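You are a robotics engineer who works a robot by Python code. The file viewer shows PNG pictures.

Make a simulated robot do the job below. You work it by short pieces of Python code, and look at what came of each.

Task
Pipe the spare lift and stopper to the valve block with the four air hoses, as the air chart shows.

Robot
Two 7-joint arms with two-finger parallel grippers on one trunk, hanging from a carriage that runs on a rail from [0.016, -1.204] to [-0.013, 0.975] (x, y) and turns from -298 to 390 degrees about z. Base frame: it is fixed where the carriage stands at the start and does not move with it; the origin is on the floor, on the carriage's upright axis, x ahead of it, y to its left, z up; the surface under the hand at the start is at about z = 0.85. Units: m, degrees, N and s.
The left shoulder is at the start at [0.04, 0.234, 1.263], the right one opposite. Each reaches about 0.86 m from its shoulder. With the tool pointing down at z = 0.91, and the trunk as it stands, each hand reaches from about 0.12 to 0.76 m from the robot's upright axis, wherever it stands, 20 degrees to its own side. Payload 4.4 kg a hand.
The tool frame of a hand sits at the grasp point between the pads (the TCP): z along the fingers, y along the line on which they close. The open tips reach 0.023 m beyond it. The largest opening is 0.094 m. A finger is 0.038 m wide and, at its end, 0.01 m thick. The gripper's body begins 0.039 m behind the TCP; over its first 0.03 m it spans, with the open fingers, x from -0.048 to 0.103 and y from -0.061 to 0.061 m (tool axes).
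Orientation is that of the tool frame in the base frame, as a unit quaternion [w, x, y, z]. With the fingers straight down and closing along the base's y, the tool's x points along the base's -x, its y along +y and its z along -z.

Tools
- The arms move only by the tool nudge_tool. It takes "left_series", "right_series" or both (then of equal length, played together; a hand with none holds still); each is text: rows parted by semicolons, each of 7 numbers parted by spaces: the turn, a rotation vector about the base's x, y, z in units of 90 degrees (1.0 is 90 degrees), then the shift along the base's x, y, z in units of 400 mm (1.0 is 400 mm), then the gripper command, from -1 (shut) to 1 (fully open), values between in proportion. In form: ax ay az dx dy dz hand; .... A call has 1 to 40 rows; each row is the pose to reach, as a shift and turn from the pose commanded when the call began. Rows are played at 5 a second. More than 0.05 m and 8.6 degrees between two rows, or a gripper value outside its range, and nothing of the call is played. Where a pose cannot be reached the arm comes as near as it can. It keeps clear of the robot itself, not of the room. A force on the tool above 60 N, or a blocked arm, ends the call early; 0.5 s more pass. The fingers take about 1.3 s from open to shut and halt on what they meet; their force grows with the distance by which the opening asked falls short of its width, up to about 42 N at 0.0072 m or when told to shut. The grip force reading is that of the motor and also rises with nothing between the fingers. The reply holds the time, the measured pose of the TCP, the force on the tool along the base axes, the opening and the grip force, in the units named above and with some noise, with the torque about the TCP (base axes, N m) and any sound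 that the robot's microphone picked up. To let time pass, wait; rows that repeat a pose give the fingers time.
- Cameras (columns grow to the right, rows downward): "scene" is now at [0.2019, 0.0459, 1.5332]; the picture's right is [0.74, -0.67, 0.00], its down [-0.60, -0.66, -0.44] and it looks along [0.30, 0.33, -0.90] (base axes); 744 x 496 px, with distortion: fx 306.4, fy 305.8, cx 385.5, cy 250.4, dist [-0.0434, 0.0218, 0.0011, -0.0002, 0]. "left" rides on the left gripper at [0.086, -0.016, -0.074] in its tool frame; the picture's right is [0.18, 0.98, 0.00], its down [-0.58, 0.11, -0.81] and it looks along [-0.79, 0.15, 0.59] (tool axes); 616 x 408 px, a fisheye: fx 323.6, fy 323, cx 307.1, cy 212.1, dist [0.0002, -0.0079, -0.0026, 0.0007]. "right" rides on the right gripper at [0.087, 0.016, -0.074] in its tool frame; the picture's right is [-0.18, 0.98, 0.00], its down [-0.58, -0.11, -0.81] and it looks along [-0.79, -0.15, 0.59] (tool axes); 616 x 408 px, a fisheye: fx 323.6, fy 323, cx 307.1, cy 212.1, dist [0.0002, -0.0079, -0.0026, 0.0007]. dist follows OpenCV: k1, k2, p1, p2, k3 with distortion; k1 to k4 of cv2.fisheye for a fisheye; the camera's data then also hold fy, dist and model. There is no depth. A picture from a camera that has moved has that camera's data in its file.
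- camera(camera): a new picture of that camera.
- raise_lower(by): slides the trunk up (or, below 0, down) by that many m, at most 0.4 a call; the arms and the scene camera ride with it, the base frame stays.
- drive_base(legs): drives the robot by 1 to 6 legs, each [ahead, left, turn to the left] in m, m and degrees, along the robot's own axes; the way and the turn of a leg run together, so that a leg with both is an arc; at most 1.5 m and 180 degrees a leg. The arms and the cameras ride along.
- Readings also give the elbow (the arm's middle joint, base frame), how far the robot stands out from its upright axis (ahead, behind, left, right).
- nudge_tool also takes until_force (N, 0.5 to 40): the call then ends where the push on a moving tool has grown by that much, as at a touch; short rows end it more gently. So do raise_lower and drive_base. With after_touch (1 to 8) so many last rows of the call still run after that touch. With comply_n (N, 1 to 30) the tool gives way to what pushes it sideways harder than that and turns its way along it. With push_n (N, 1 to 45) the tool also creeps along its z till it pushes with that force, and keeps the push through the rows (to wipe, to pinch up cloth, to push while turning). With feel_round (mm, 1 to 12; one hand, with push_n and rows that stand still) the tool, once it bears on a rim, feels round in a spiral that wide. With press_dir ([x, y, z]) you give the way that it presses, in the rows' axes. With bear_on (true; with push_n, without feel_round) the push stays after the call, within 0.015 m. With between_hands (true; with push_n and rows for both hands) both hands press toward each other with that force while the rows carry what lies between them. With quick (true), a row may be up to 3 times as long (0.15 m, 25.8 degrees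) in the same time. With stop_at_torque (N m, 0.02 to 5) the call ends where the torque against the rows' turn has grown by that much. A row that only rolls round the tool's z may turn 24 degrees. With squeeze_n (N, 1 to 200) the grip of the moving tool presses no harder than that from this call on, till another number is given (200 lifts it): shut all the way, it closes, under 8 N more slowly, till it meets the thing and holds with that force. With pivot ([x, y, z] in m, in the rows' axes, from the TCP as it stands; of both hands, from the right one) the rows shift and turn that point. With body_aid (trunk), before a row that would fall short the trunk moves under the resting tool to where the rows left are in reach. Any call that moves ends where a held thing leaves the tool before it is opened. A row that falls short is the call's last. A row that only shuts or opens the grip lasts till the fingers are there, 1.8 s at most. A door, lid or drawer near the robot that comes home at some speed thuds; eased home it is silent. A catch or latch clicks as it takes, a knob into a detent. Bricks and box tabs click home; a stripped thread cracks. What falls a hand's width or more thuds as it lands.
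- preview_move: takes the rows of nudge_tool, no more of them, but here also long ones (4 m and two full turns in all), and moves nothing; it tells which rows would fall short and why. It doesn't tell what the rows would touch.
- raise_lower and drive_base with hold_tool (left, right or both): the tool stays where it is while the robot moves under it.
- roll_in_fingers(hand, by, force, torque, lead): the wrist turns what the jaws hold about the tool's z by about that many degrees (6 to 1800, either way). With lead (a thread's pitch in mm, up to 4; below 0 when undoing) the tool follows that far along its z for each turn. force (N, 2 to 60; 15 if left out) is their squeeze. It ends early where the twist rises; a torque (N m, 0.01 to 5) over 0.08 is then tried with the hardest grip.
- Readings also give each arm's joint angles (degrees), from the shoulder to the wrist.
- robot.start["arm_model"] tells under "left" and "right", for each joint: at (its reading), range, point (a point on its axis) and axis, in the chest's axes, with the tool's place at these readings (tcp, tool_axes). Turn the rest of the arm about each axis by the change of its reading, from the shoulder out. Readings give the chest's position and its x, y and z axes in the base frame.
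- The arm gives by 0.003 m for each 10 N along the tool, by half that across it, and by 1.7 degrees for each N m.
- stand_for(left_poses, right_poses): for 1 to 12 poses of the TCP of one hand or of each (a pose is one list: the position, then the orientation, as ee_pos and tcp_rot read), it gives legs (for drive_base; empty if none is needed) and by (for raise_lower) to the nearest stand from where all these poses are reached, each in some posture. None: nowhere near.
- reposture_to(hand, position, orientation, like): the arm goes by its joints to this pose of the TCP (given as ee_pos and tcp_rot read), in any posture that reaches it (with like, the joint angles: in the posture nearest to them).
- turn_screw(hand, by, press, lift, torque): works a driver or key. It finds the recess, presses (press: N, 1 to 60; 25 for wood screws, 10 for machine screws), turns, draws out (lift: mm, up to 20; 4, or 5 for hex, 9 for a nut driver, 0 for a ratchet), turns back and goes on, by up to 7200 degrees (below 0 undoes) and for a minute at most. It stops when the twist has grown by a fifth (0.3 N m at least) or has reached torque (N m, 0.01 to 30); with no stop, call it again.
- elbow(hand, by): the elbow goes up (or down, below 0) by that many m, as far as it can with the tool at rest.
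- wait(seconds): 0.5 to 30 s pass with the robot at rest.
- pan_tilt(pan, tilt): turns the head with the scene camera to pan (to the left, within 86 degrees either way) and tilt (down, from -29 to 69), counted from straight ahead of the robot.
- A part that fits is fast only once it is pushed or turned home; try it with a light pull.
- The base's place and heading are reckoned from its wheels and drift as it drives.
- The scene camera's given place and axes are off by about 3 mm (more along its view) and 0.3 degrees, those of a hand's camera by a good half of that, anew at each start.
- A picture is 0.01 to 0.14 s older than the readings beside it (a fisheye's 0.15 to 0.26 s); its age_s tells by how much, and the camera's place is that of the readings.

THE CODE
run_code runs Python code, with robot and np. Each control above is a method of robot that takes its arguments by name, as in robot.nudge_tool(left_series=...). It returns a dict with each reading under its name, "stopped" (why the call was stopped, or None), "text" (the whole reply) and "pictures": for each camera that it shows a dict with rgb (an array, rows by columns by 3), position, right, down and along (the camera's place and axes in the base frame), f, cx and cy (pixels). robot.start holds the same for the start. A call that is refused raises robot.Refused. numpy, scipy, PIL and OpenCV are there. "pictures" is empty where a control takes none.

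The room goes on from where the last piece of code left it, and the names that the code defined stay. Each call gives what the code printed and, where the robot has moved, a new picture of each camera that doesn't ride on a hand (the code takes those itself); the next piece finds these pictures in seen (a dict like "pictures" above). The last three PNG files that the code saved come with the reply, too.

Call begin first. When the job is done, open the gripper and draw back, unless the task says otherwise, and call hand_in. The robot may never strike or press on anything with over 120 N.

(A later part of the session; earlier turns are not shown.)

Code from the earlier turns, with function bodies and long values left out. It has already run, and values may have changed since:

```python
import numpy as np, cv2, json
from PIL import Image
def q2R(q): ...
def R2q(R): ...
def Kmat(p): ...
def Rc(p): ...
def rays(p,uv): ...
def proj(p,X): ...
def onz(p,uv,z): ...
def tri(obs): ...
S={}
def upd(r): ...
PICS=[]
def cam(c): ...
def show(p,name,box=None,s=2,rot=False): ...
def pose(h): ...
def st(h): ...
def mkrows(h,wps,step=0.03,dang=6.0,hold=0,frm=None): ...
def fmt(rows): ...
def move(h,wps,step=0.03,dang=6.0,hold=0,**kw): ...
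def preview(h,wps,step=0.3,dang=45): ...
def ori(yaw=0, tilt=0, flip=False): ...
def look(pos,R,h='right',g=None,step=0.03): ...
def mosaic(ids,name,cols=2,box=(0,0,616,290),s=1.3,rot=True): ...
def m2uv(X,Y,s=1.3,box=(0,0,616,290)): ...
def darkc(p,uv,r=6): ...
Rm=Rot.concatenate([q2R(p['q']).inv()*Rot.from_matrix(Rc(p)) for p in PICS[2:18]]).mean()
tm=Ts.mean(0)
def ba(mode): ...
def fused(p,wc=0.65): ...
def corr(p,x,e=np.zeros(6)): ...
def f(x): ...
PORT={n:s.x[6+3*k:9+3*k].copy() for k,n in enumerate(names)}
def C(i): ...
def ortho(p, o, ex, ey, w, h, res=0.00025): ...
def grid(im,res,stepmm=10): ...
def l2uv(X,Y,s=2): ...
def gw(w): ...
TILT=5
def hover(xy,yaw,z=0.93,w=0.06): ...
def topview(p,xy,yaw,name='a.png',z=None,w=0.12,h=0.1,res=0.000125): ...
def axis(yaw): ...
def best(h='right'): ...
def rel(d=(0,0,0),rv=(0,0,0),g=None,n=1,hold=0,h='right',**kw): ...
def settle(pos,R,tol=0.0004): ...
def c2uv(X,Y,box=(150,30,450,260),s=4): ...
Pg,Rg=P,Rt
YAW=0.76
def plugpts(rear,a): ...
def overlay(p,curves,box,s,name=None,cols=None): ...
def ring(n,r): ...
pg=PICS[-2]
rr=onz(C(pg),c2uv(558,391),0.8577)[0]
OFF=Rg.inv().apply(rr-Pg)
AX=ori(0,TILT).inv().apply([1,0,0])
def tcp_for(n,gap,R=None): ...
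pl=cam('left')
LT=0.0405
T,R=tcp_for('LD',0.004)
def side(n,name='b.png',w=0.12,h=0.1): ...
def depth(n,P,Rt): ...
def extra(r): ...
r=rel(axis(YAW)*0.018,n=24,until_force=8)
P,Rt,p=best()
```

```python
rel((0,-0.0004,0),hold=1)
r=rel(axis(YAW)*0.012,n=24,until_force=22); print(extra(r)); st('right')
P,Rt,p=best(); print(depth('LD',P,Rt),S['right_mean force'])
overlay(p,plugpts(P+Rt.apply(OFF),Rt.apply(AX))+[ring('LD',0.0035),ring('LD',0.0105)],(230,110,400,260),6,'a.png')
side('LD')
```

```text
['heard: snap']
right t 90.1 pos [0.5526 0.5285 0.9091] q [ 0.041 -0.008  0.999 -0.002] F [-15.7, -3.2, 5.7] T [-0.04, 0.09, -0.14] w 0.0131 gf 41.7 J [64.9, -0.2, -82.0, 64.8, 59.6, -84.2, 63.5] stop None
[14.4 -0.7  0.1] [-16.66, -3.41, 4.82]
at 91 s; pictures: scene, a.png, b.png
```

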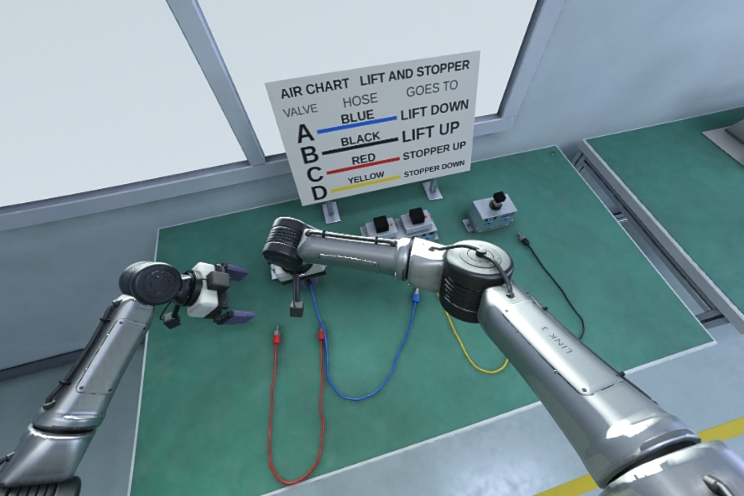

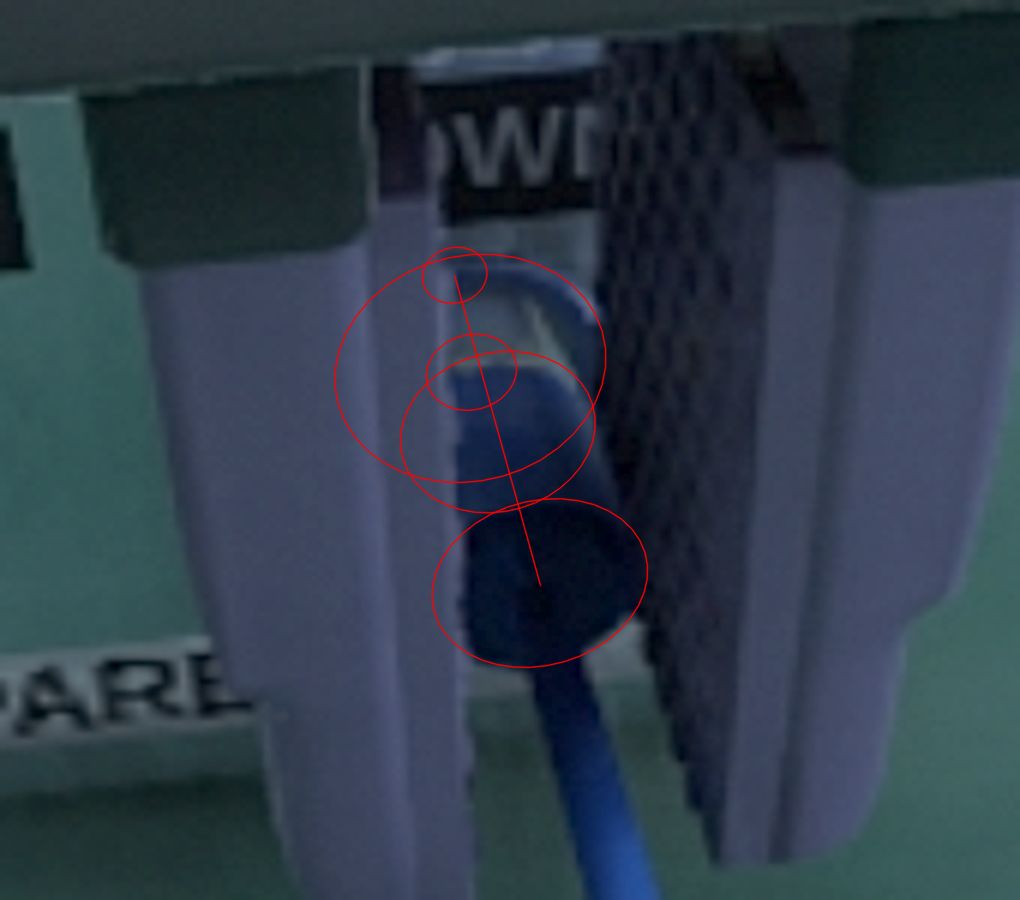

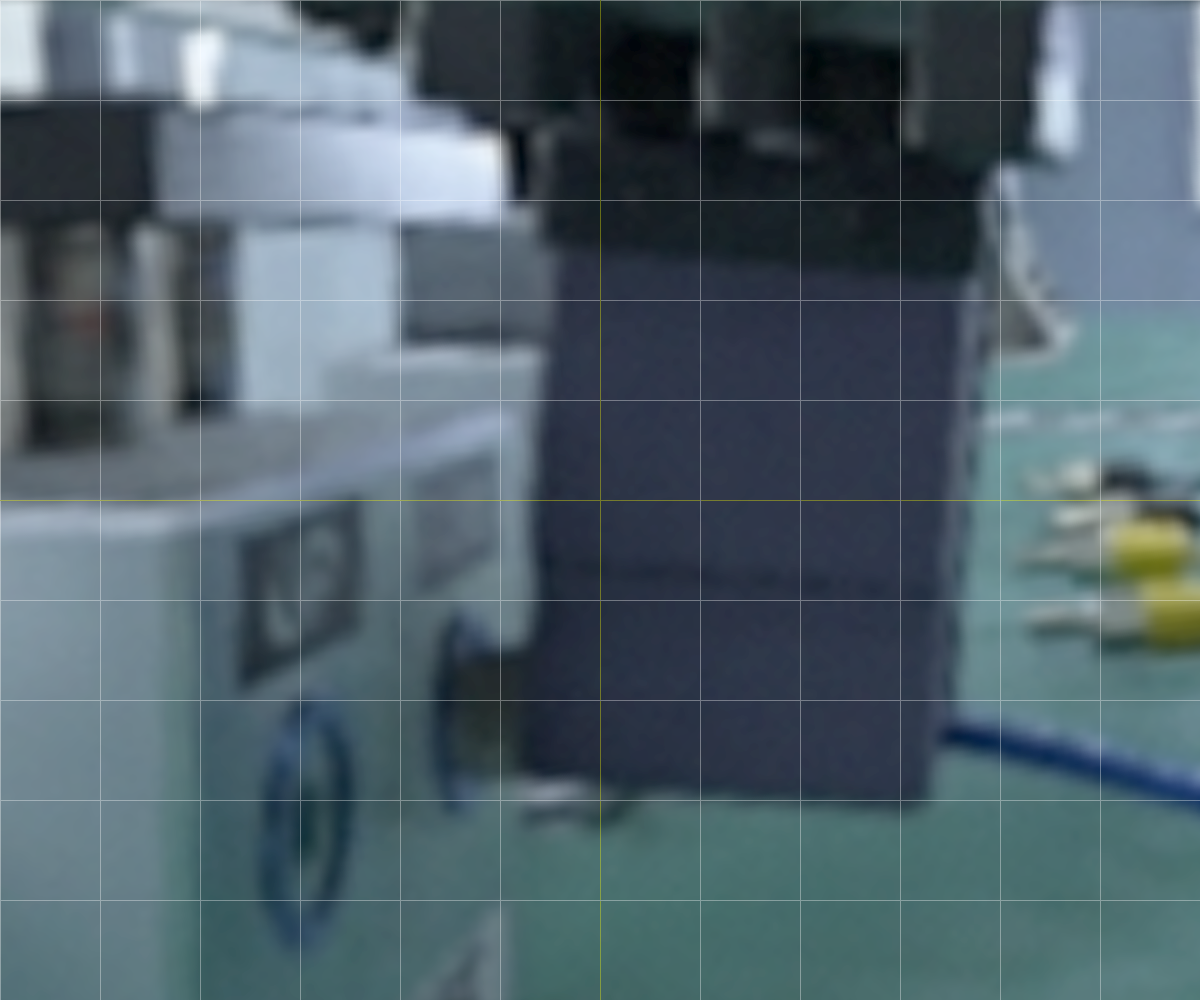

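```python
def F(): 
    upd(robot.wait(seconds=0.5)); return np.array(S['right_mean force'])
for k in range(4):
    r=rel(-axis(YAW)*0.002,n=2,hold=1); P,Rt,p=best(); print(depth('LD',P,Rt),S['right_mean force'],extra(r))
    if S['right_mean force'][0]>4: break
```

```text
[14.  -0.3  0.2] [-13.56, -3.6, 6.35] []
[14.5 -1.3  0.1] [-7.55, -1.6, 1.91] []
[14.5 -0.5 -0.2] [-4.48, -0.19, 0.7] []
[14.1  0.6  0.6] [2.18, -0.22, -0.69] []
at 95 s; pictures: scene
```

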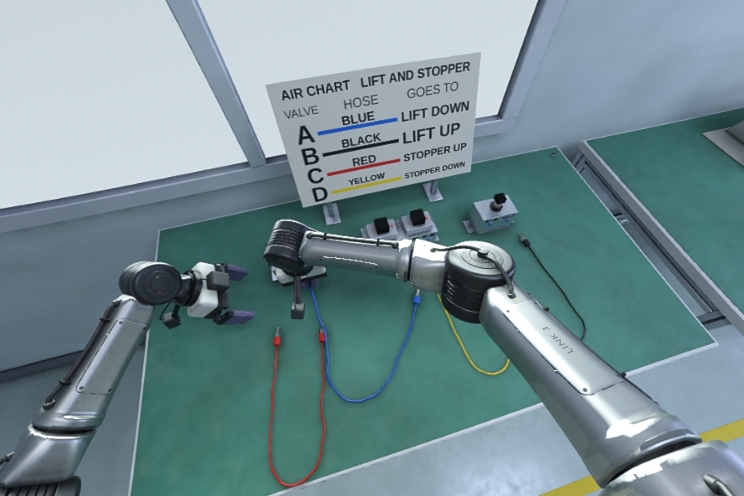

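```python
r=rel(-axis(YAW)*0.0013,n=2,hold=1); P,Rt,p=best(); print(depth('LD',P,Rt),S['right_mean force'],extra(r))
r=rel(axis(YAW)*0.0022,n=2,hold=1); P,Rt,p=best(); print(depth('LD',P,Rt),S['right_mean force'],extra(r))
r=rel(g=gw(0.027),hold=2); st('right'); print(extra(r))
P,Rt=pose('right')
move('right',[(P+np.array([-0.004,0,0.02]),None),(P+np.array([-0.02,0,0.05]),None)],step=0.01)
p=look(P+np.array([-0.02,0,0.06]),None,g=gw(0.06)); st('right'); show(p,'a.png',None,2,rot=True)
side('LD')
```

```text
[14.1  0.5  0.6] [5.47, 0.89, -1.7] []
[14.   0.6  0.6] [0.29, 0.17, 0.35] []
right t 99.0 pos [0.5524 0.5284 0.9087] q [ 0.045 -0.008  0.999  0.   ] F [0.5, -0.1, 0.4] T [-0.01, 0.0, -0.01] w 0.0277 gf 0.0 J [64.5, 0.3, -82.1, 66.0, 58.9, -84.2, 64.2] stop None
[]
right t 102.3 pos [0.5312 0.5273 0.9676] q [ 0.045 -0.008  0.999  0.   ] F [0.6, -1.1, -0.5] T [0.0, 0.01, -0.01] w 0.0606 gf 0.1 J [67.4, 3.1, -79.2, 76.6, 60.9, -91.6, 69.5] stop None
at 102 s; pictures: scene, a.png, b.png
```

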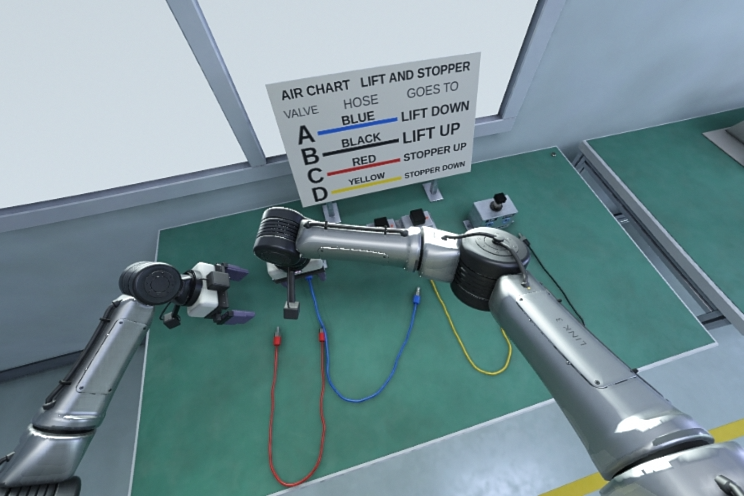

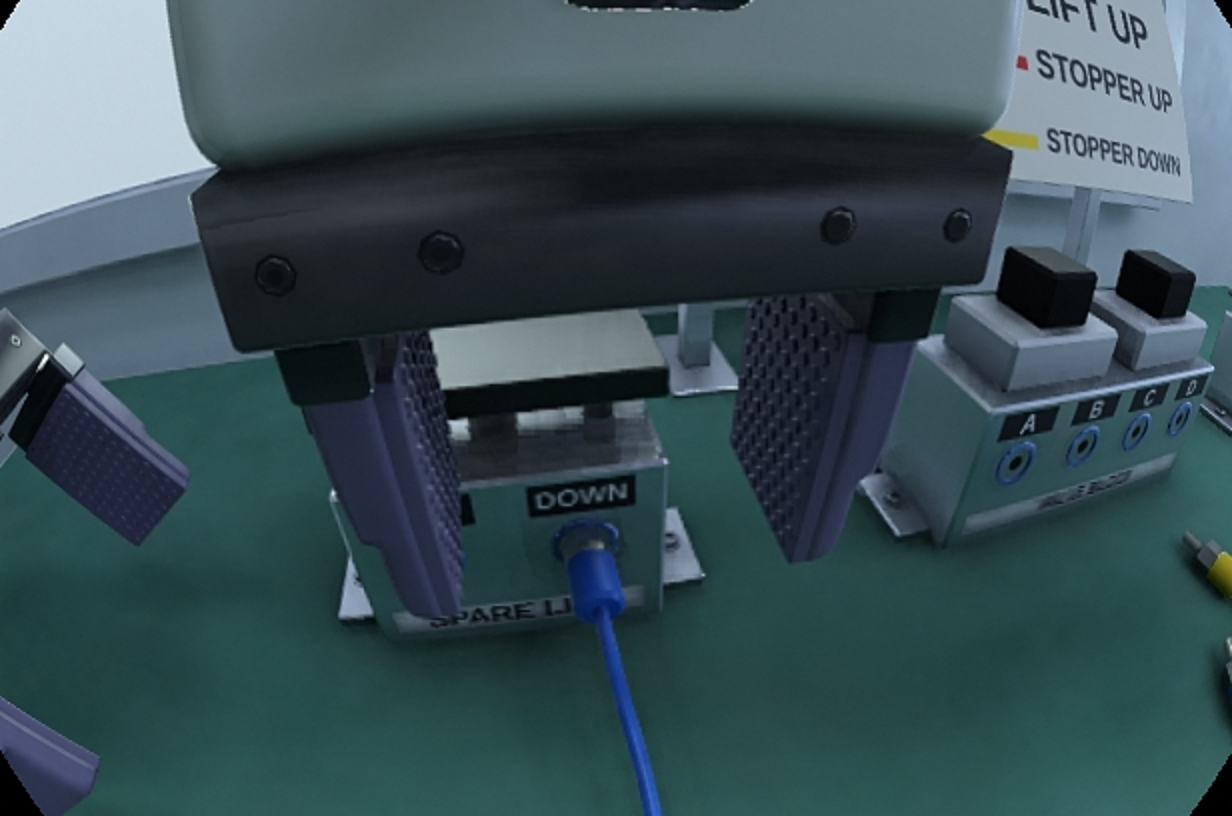

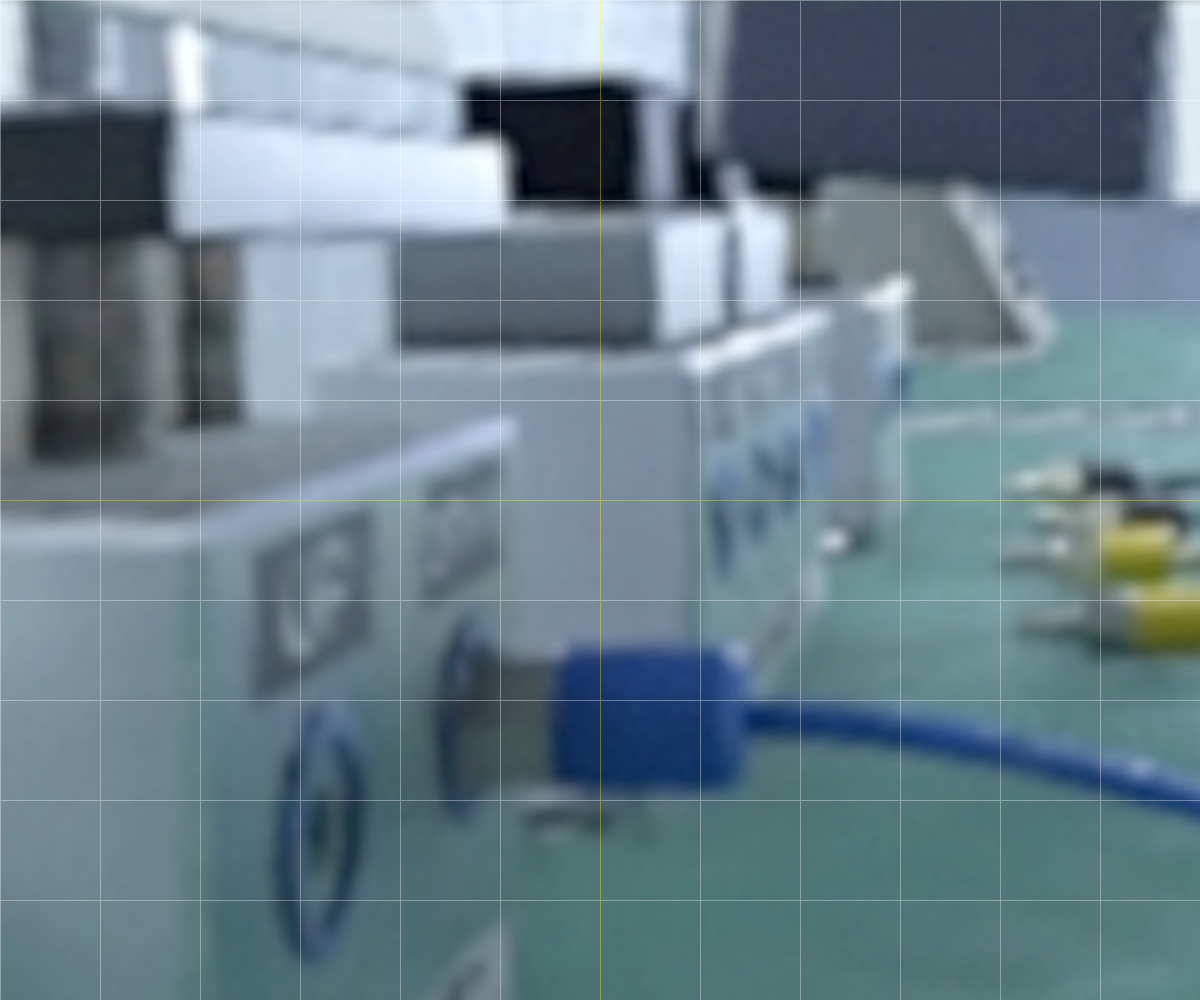

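```python
ZP=0.8577
move('right',[((0.47,0.40,0.96),ori(-10,TILT))])
p=hover((0.462,0.293),-25); show(p,'b.png',None,2,rot=True)
bk=topview(p,(0.462,0.293),-25)
```

```text
right t 105.8 pos [0.4606 0.2935 0.9294] q [ 0.044  0.218  0.975 -0.011] F [0.0, 0.0, -0.4] T [-0.02, 0.02, -0.01] w 0.0606 gf 0.1 J [56.4, 38.6, -75.5, 109.9, 58.1, -92.0, 92.6] stop None
at 106 s; pictures: scene, b.png, a.png
```

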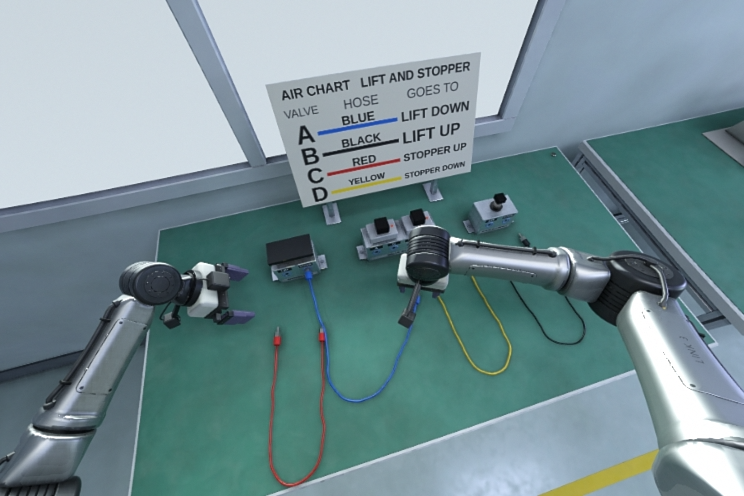

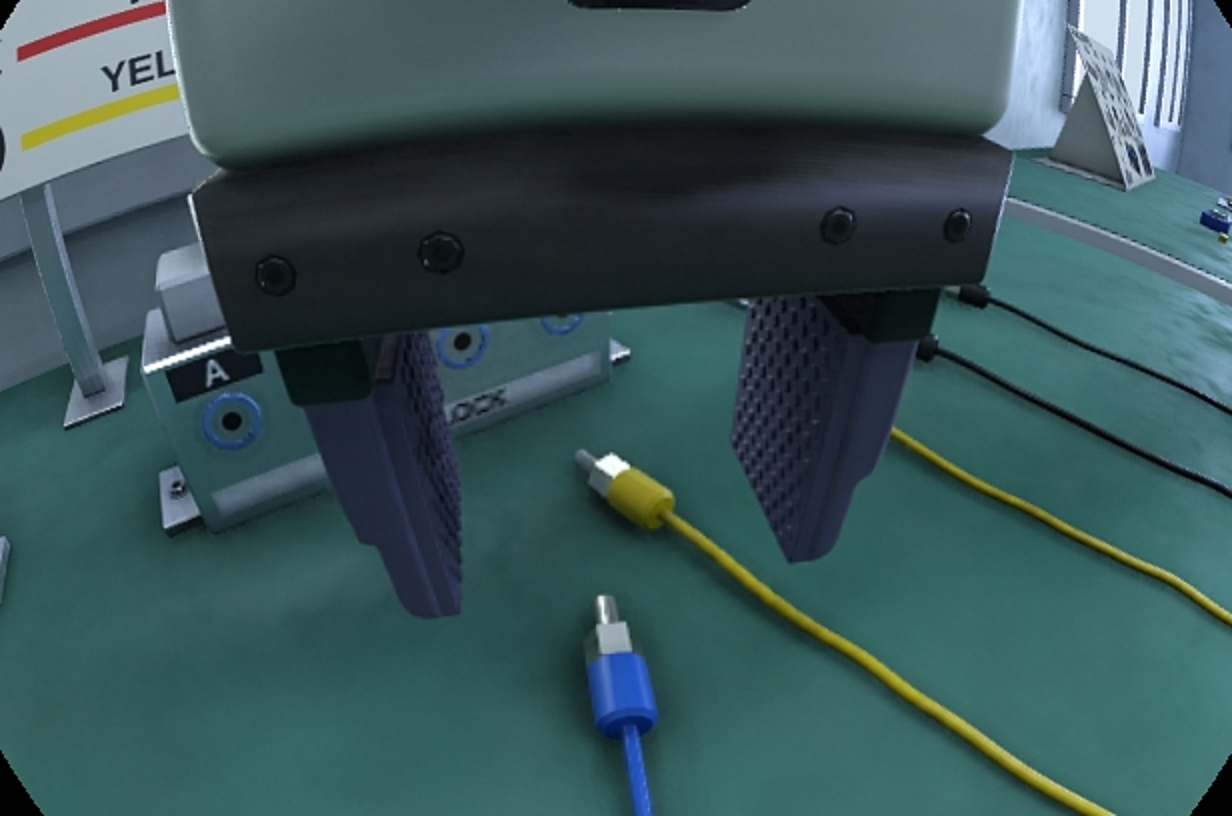

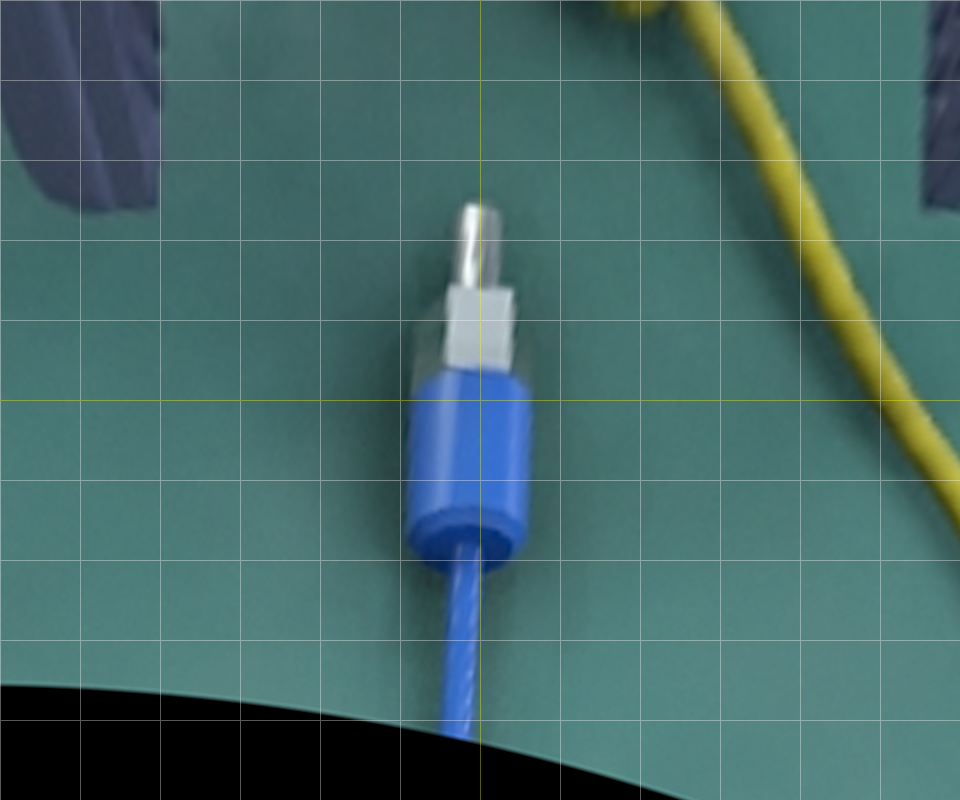

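```python
def pick(rear,tip,fwd=0.0055,w=0.032,lift=0.034):
    global Pg,Rg,pg,YG
    d=tip-rear; yaw=np.degrees(np.arctan2(d[1],d[0])); YG=yaw
    print('yaw',round(yaw,1),'len',round(np.linalg.norm(d)*1000,1),rear)
    tg=rear-fwd*axis(yaw); tg[2]=0.884; R=ori(yaw,TILT)
    move('right',[((tg[0],tg[1],0.915),R,gw(w))],step=0.01,hold=3)
    move('right',[(tg,R)],step=0.008,hold=1,until_force=4)
    P,Rt,p=settle(tg,R,tol=0.0007)
    r=rel((0,0,-0.013),n=16,until_force=2.5)
    P,Rt,p=best(); print('touch',P,(P-tg)*1000,S['right_mean force'])
    if P[2]>0.8768: print('TOUCH HIGH'); show(p,'a.png',(150,30,450,260),4,rot=True); return
    e=tg-P; e[2]=0.0004
    rel(e,hold=1)
    r=rel(g=-1,hold=1); P,Rt,p=best(); Pg,Rg,pg=P,Rt,p; st('right')
    rel((0,0,lift),n=4,hold=1); P,Rt,p=best(); st('right'); show(p,'a.png',(230,110,400,260),6,rot=True)
    return p
p=pick(bk(467,542),bk(479,218))
```

```text
yaw -27.1 len 40.5 [0.4466 0.302  0.8577]
err mm [-0.6  0.2  0.7] deg [ 0.03 -0.35  0.08]
 -> mm [ 1.  -1.1  0.4] [-0.37  0.29  0.08]
STOPPED: stopped in row 15 (right hand): the force on the tool changed by as much as was asked; the commanded pose now lies on the row's line, as far along as the tool got
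touch [0.4413 0.3047 0.8741] [-0.4498  0.2465 -9.8643] [-0.01, 0.27, 0.44]
right t 116.9 pos [0.443  0.3055 0.8745] q [ 0.044  0.235  0.971 -0.007] F [-0.3, 0.2, 0.0] T [0.0, 0.02, 0.0] w 0.0133 gf 42.5 J [51.8, 37.0, -78.8, 107.9, 52.4, -87.2, 96.2] stop None
right t 118.6 pos [0.4415 0.3055 0.9088] q [ 0.044  0.234  0.971 -0.007] F [-0.2, -0.4, -0.2] T [-0.01, -0.01, 0.01] w 0.0133 gf 41.4 J [53.8, 37.8, -76.9, 111.3, 55.1, -90.9, 97.3] stop None
at 119 s; pictures: scene, a.png
```

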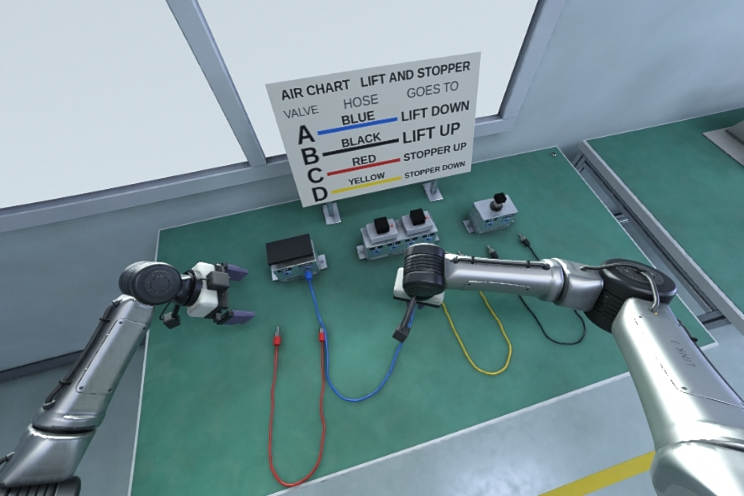

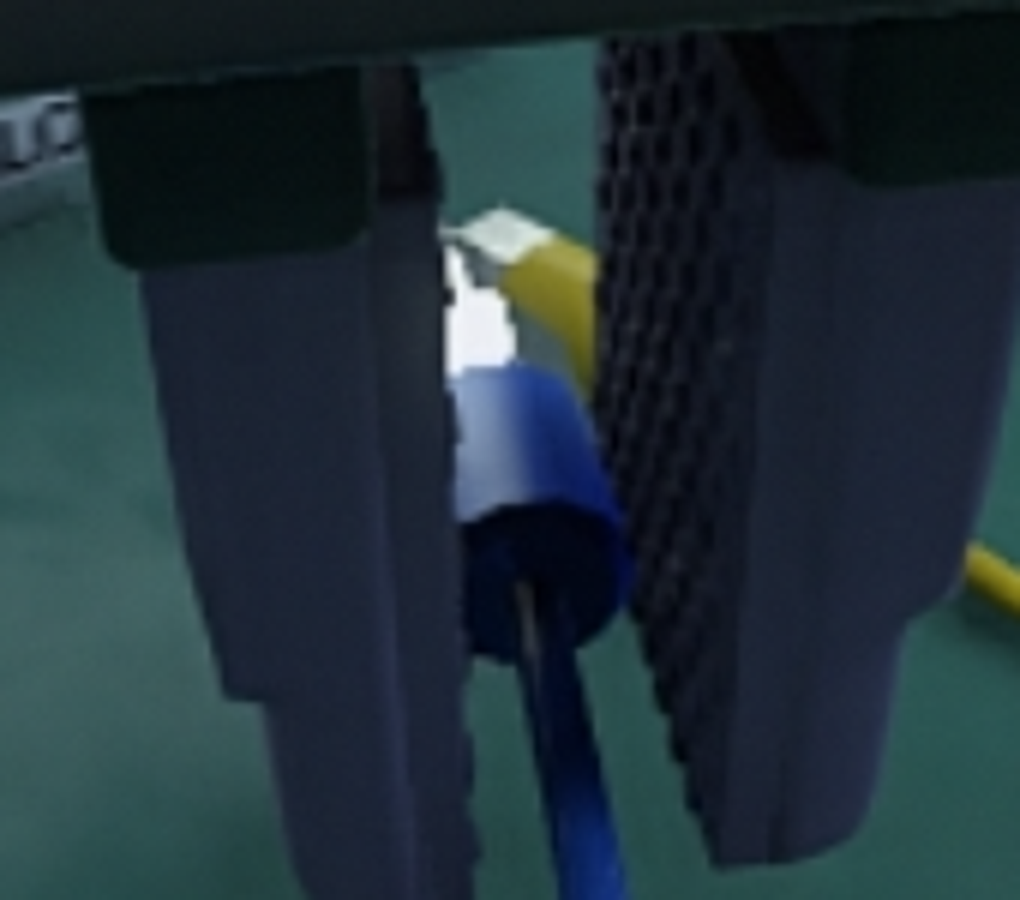

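```python
def setoff(p,X,Y,dz=-0.017):
    global OFF
    uv=c2uv(X,Y,(230,110,400,260),6)
    q=C(p); pos,R=fused(p); Rt=R*Rm.inv(); Pt=pos-Rt.apply(tm)
    d=Rt.inv().apply(rays(q,uv)[0]); o=Rt.inv().apply(q['position']-Pt)
    H=ori(0,TILT); d=H.apply(d); o=H.apply(o)
    x=o+d*(dz-o[2])/d[2]; print('rear in hand mm',x*1000); x[1]=0
    OFF=H.inv().apply(x)
def ov(n,P,Rt,p,name='a.png'):
    overlay(p,plugpts(P+Rt.apply(OFF),Rt.apply(AX))+[ring(n,0.0035),ring(n,0.0105)],(230,110,400,260),6,name)
def approach(n,via=[],step=0.015):
    T,R=tcp_for(n,0.004)
    move('right',via+[(T-0.025*axis(YAW),R)],step=step,dang=4,hold=1)
    move('right',[(T,R)],step=0.004,hold=1)
    P,Rt,p=settle(T,R,tol=0.0008); st('right'); print(depth(n,P,Rt)); ov(n,P,Rt,p)
    return P,Rt,p
setoff(p,540,581)
move('left',[((0.52,0.65,0.99),ori(-82,38))],hold=1)
P,Rt,p=approach('A',[((0.48,0.34,0.912),ori(-12,TILT))])
def side(n,name='b.png',w=0.14,h=0.12,dz=0.03):
    pl=cam('left')
    im=ortho(pl,PORT[n]+np.array([-0.015,0,dz]),-axis(YAW),(0,0,-1),w,h,0.000125)
    im=np.clip(255*(im/255.)**0.7,0,255).astype(np.uint8)
    Image.fromarray(grid(im,0.000125)).save(name)
side('A')
```

```text
rear in hand mm [  5.0078  -0.0975 -17.    ]
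err mm [-1.1  0.1  0.6] deg [0.03 0.21 0.22]
 -> mm [-1.1 -0.8 -0.1] [-0.   -0.33 -0.32]
right t 125.1 pos [0.5374 0.3598 0.9088] q [ 0.041 -0.01   0.999  0.001] F [0.5, -0.4, 1.2] T [0.0, -0.01, -0.01] w 0.0133 gf 41.4 J [62.2, 25.5, -80.2, 89.2, 61.0, -84.7, 61.5] stop None
[-3.   1.1 -0.2]
at 125 s; pictures: scene, a.png, b.png
```

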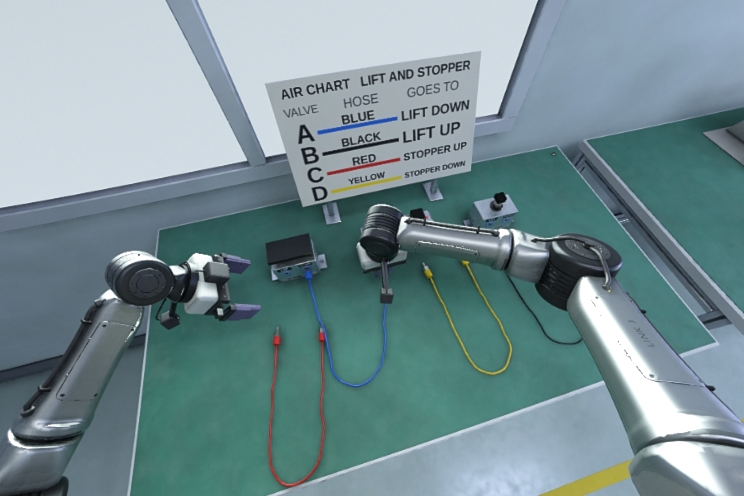

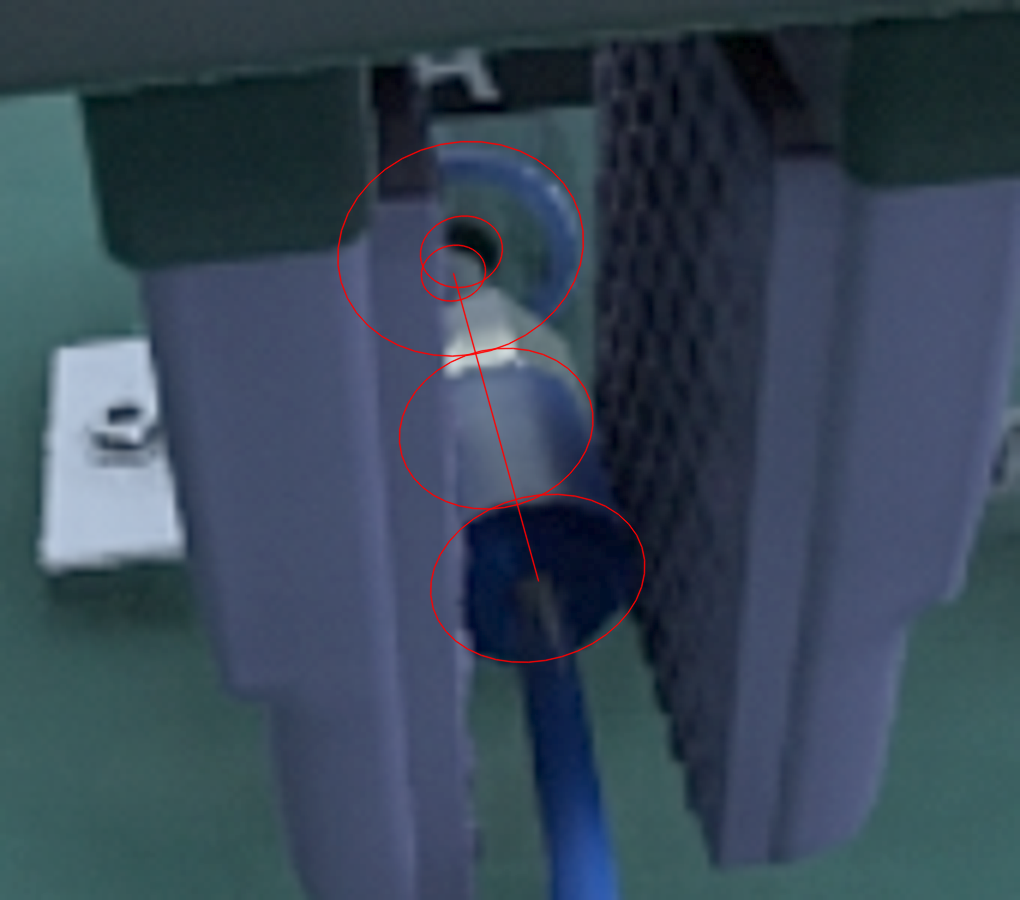

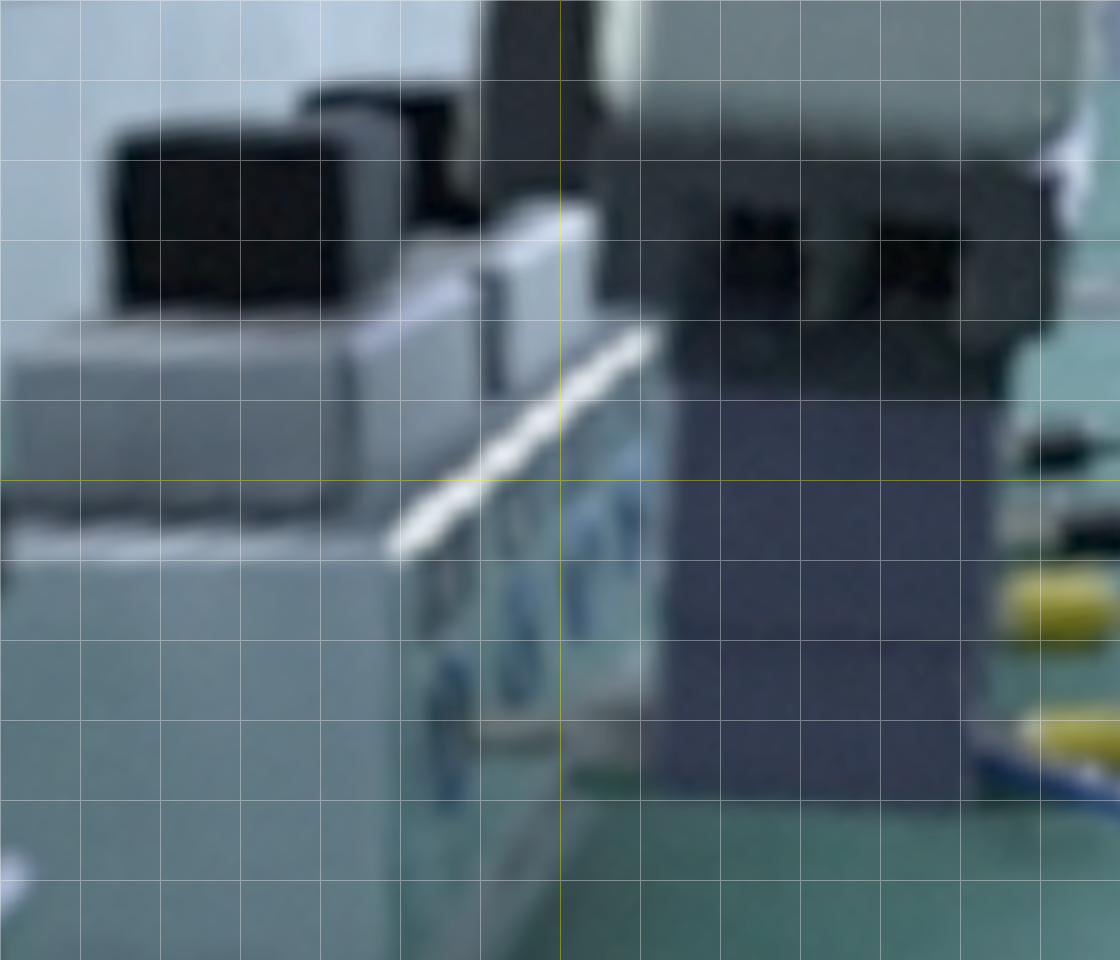

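```python
def push1(n,dy=0,dz=0):
    if dy or dz: rel(axis(YAW+90)*dy+np.array([0,0,dz]),hold=1)
    r=rel(axis(YAW)*0.018,n=24,until_force=8); st('right')
    P,Rt,p=best(); d=depth(n,P,Rt); print(d,S['right_mean force'],extra(r)[:1] if 'heard' in r['text'] else ''); ov(n,P,Rt,p)
    return d
push1('A',-0.0011,0.0002); side('A')
```

```text
STOPPED: stopped in row 12 (right hand): the force on the tool changed by as much as was asked; the commanded pose now lies on the row's line, as far along as the tool got
right t 128.5 pos [0.5403 0.3583 0.9096] q [ 0.041 -0.01   0.999  0.002] F [-1.7, 0.2, 1.4] T [0.01, 0.0, 0.01] w 0.0133 gf 41.9 J [62.3, 25.4, -80.0, 88.3, 61.1, -84.5, 60.7] stop stopped in row 12 (right hand): the force on the tool changed by as much as was asked; the commanded pose now lies on the row's line, as far along as the tool got
[ 0.7 -0.8  1. ] [-2.2, 1.13, 1.37]
at 129 s; pictures: scene, a.png, b.png
```

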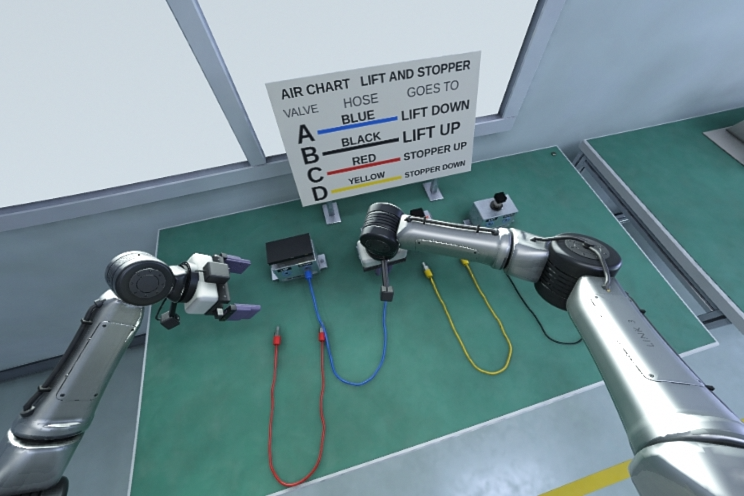

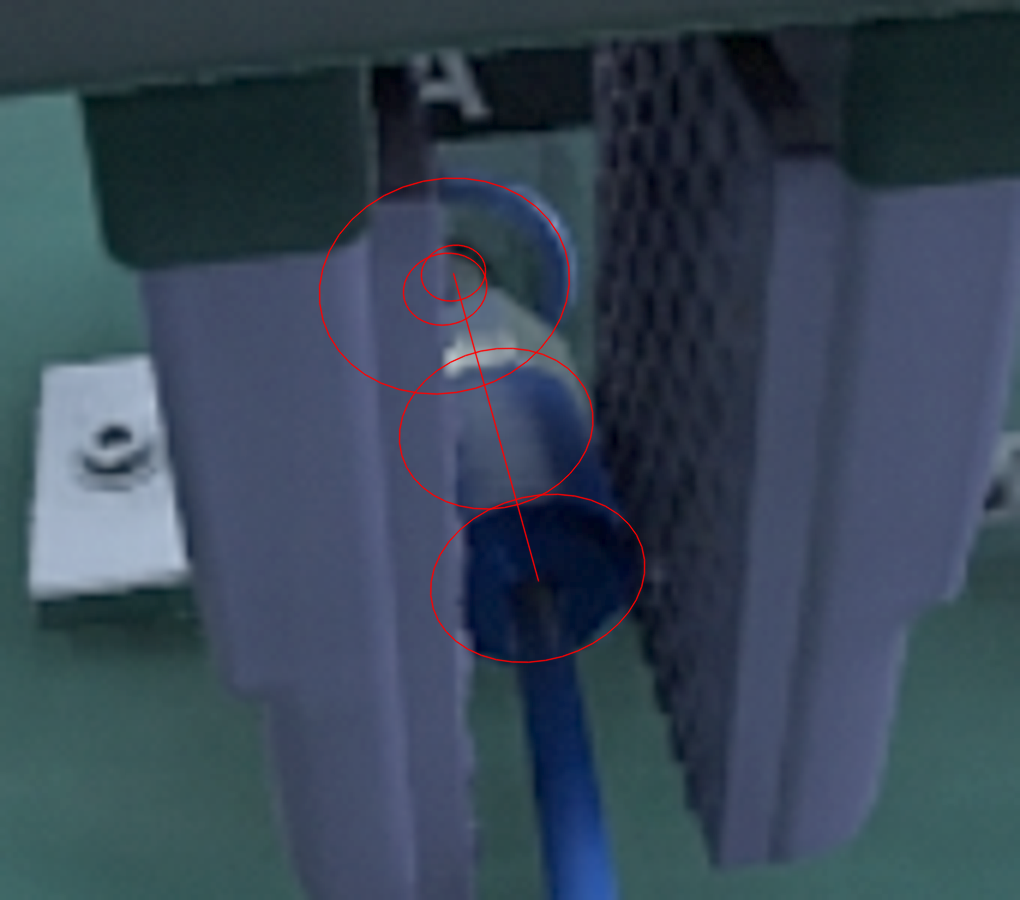

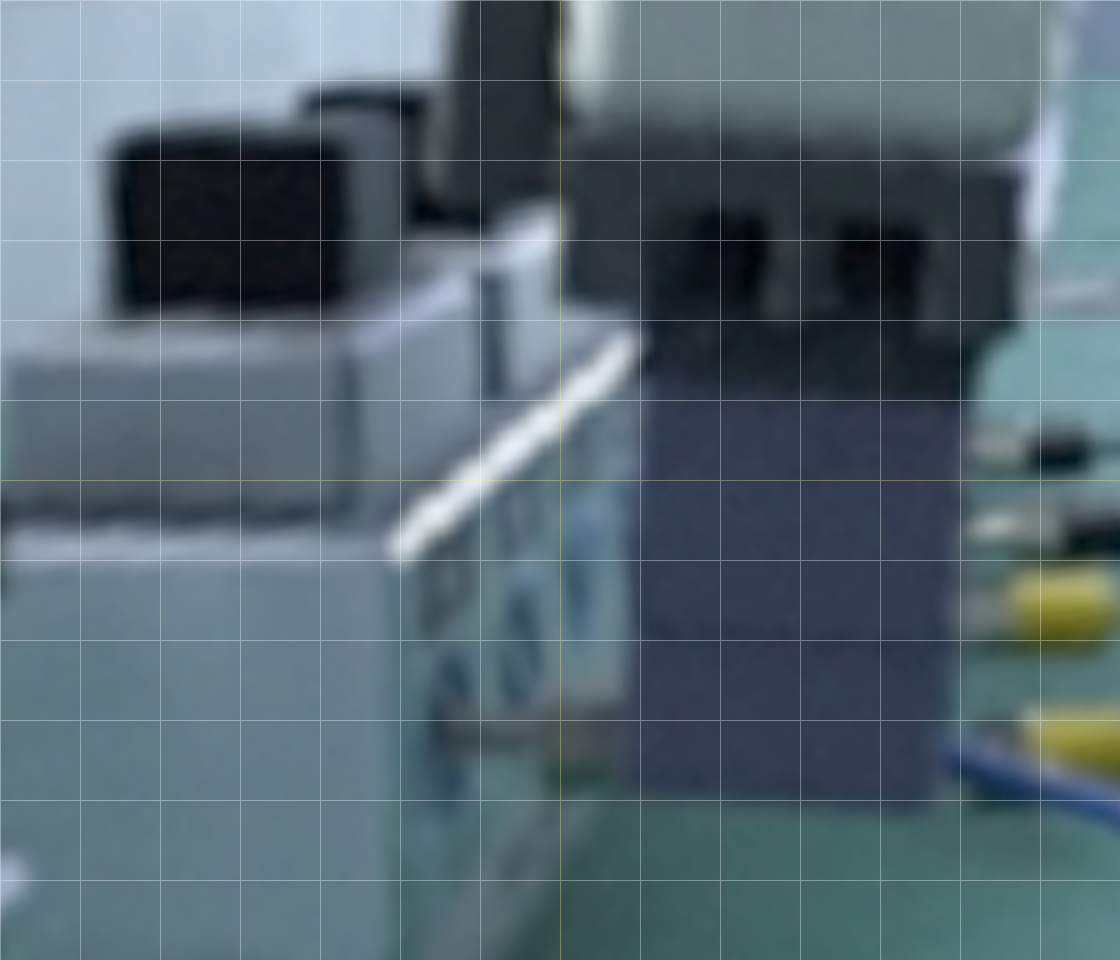

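```python
def feel(n,push=8,mm=3):
    r=rel(hold=2,push_n=push,feel_round=mm,press_dir=list(map(float,axis(YAW)))); print(extra(r)); st('right')
    P,Rt,p=best(); d=depth(n,P,Rt); print(d,S['right_mean force']); ov(n,P,Rt,p); return d
feel('A'); side('A')
```

```text
STOPPED: stopped in row 3 (right hand): it sank and bears again, or is held from two sides; the commanded pose is now the measured one
['the right tool went since the first touch: [0.0072, 0.0004, 0.0007]', 'stopped in row 3 (right hand): it sank and bears again, or is held from two sides; the commanded pose is now the measured one']
right t 131.9 pos [0.5478 0.3586 0.9103] q [ 0.037 -0.009  0.999 -0.001] F [-2.0, -0.3, 0.2] T [-0.01, 0.01, 0.01] w 0.0133 gf 42.1 J [62.7, 24.5, -79.7, 86.3, 61.6, -84.7, 59.5] stop stopped in row 3 (right hand): it sank and bears again, or is held from two sides; the commanded pose is now the measured one
[ 7.9 -0.9  1.4] [-2.51, -0.29, -0.28]
at 132 s; pictures: scene, a.png, b.png
```

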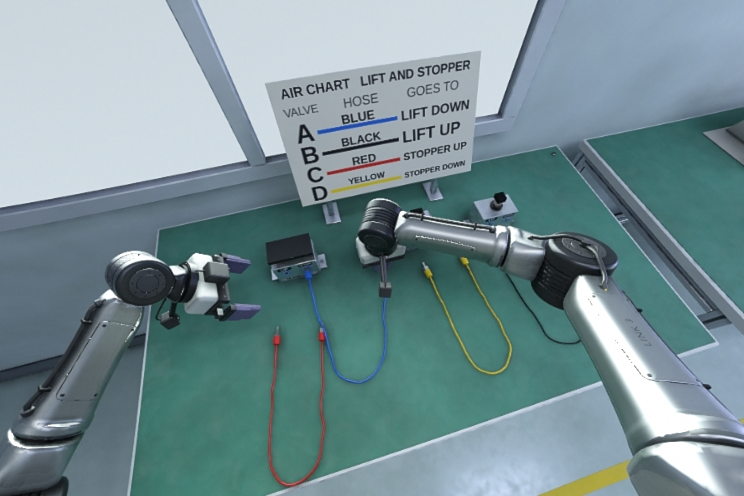

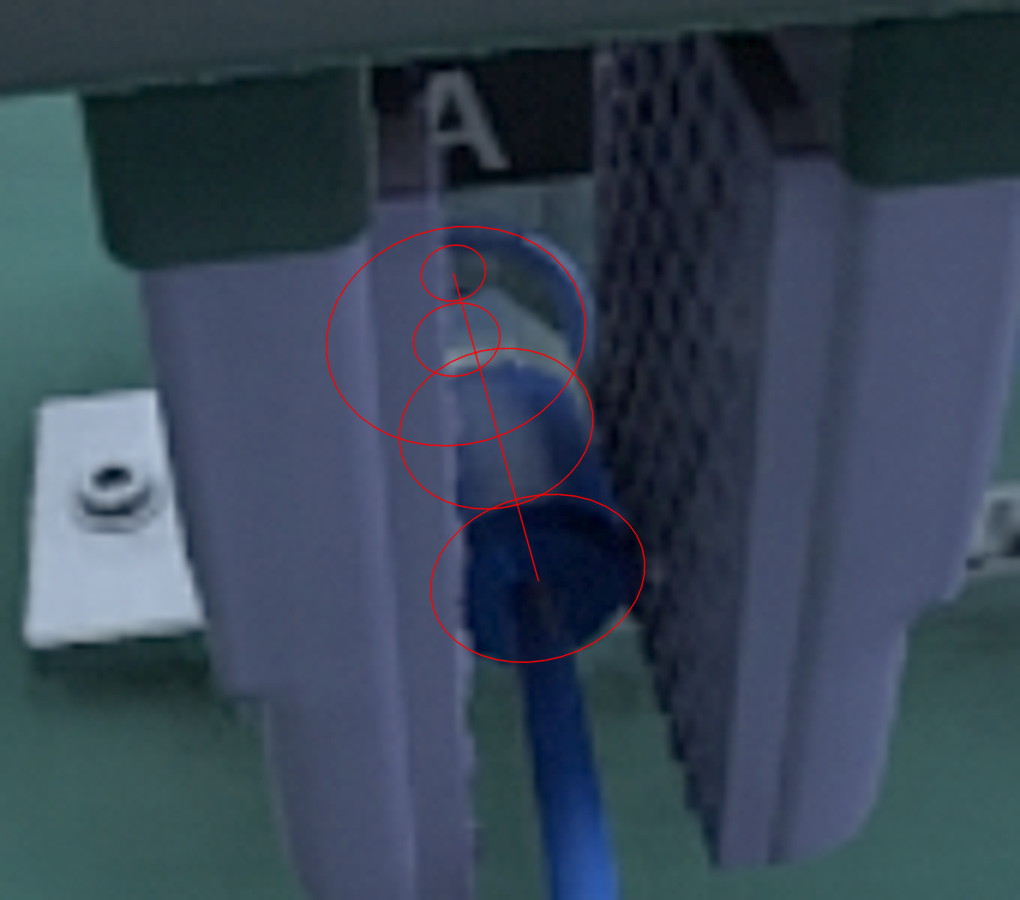

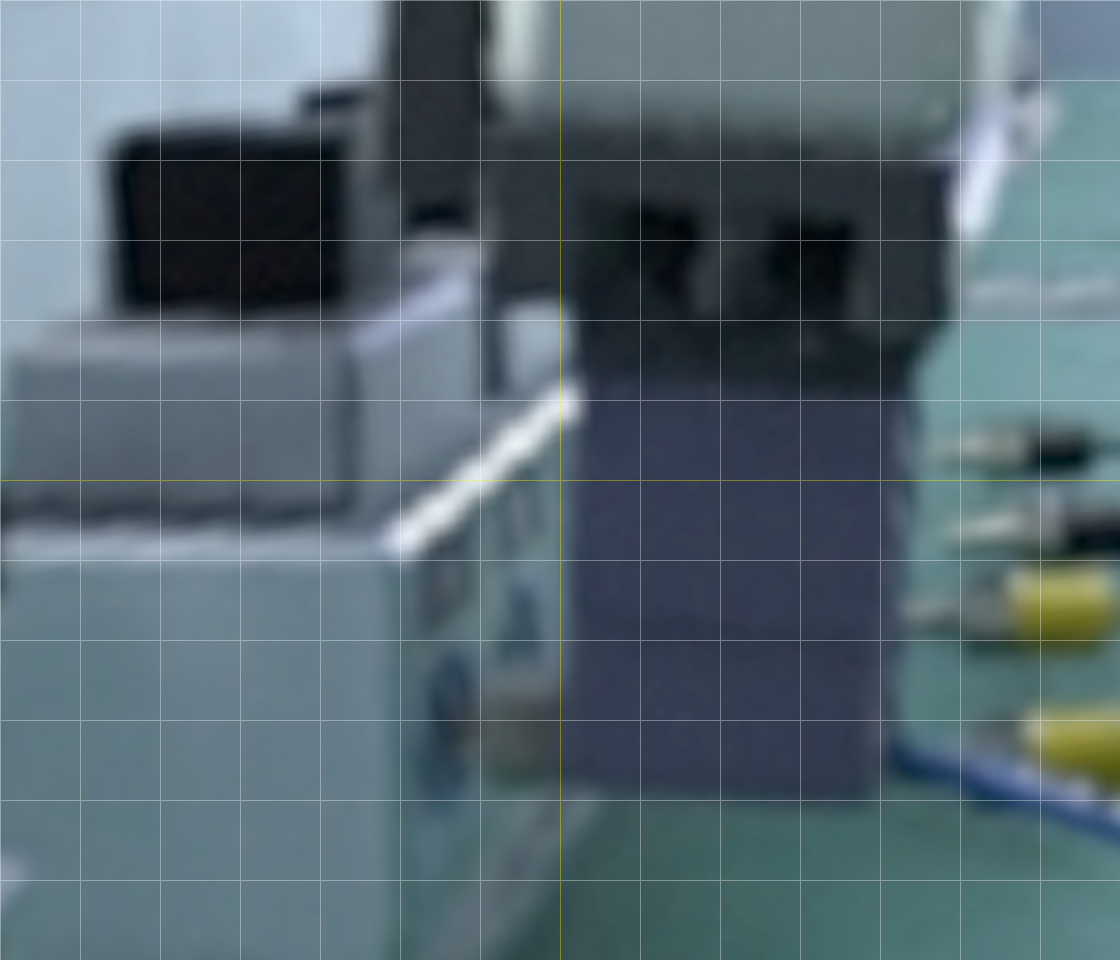

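```python
def home(n):
    P,Rt=pose('right'); R=ori(YAW,TILT+0.3); dR=R*Rt.inv(); c=Rt.apply(OFF+AX*(LT-0.008))
    if dR.magnitude()>np.radians(0.4): rel(c-dR.apply(c),np.degrees(dR.as_rotvec()),hold=1)
    r=rel(axis(YAW)*0.012,n=24,until_force=22); print(extra(r)); st('right')
    P,Rt,p=best(); d=depth(n,P,Rt); print(d,S['right_mean force']); ov(n,P,Rt,p); return d,r
d,r=home('A'); side('A')
```

```text
['heard: snap']
right t 137.9 pos [0.5534 0.3585 0.9104] q [ 0.042 -0.009  0.999 -0.001] F [-21.0, -2.7, 8.2] T [-0.06, 0.14, -0.12] w 0.0133 gf 41.7 J [62.9, 23.9, -79.4, 84.8, 61.3, -84.3, 58.7] stop None
[13.2 -0.5  0.7] [-20.22, -3.58, 6.8]
at 138 s; pictures: scene, a.png, b.png
```

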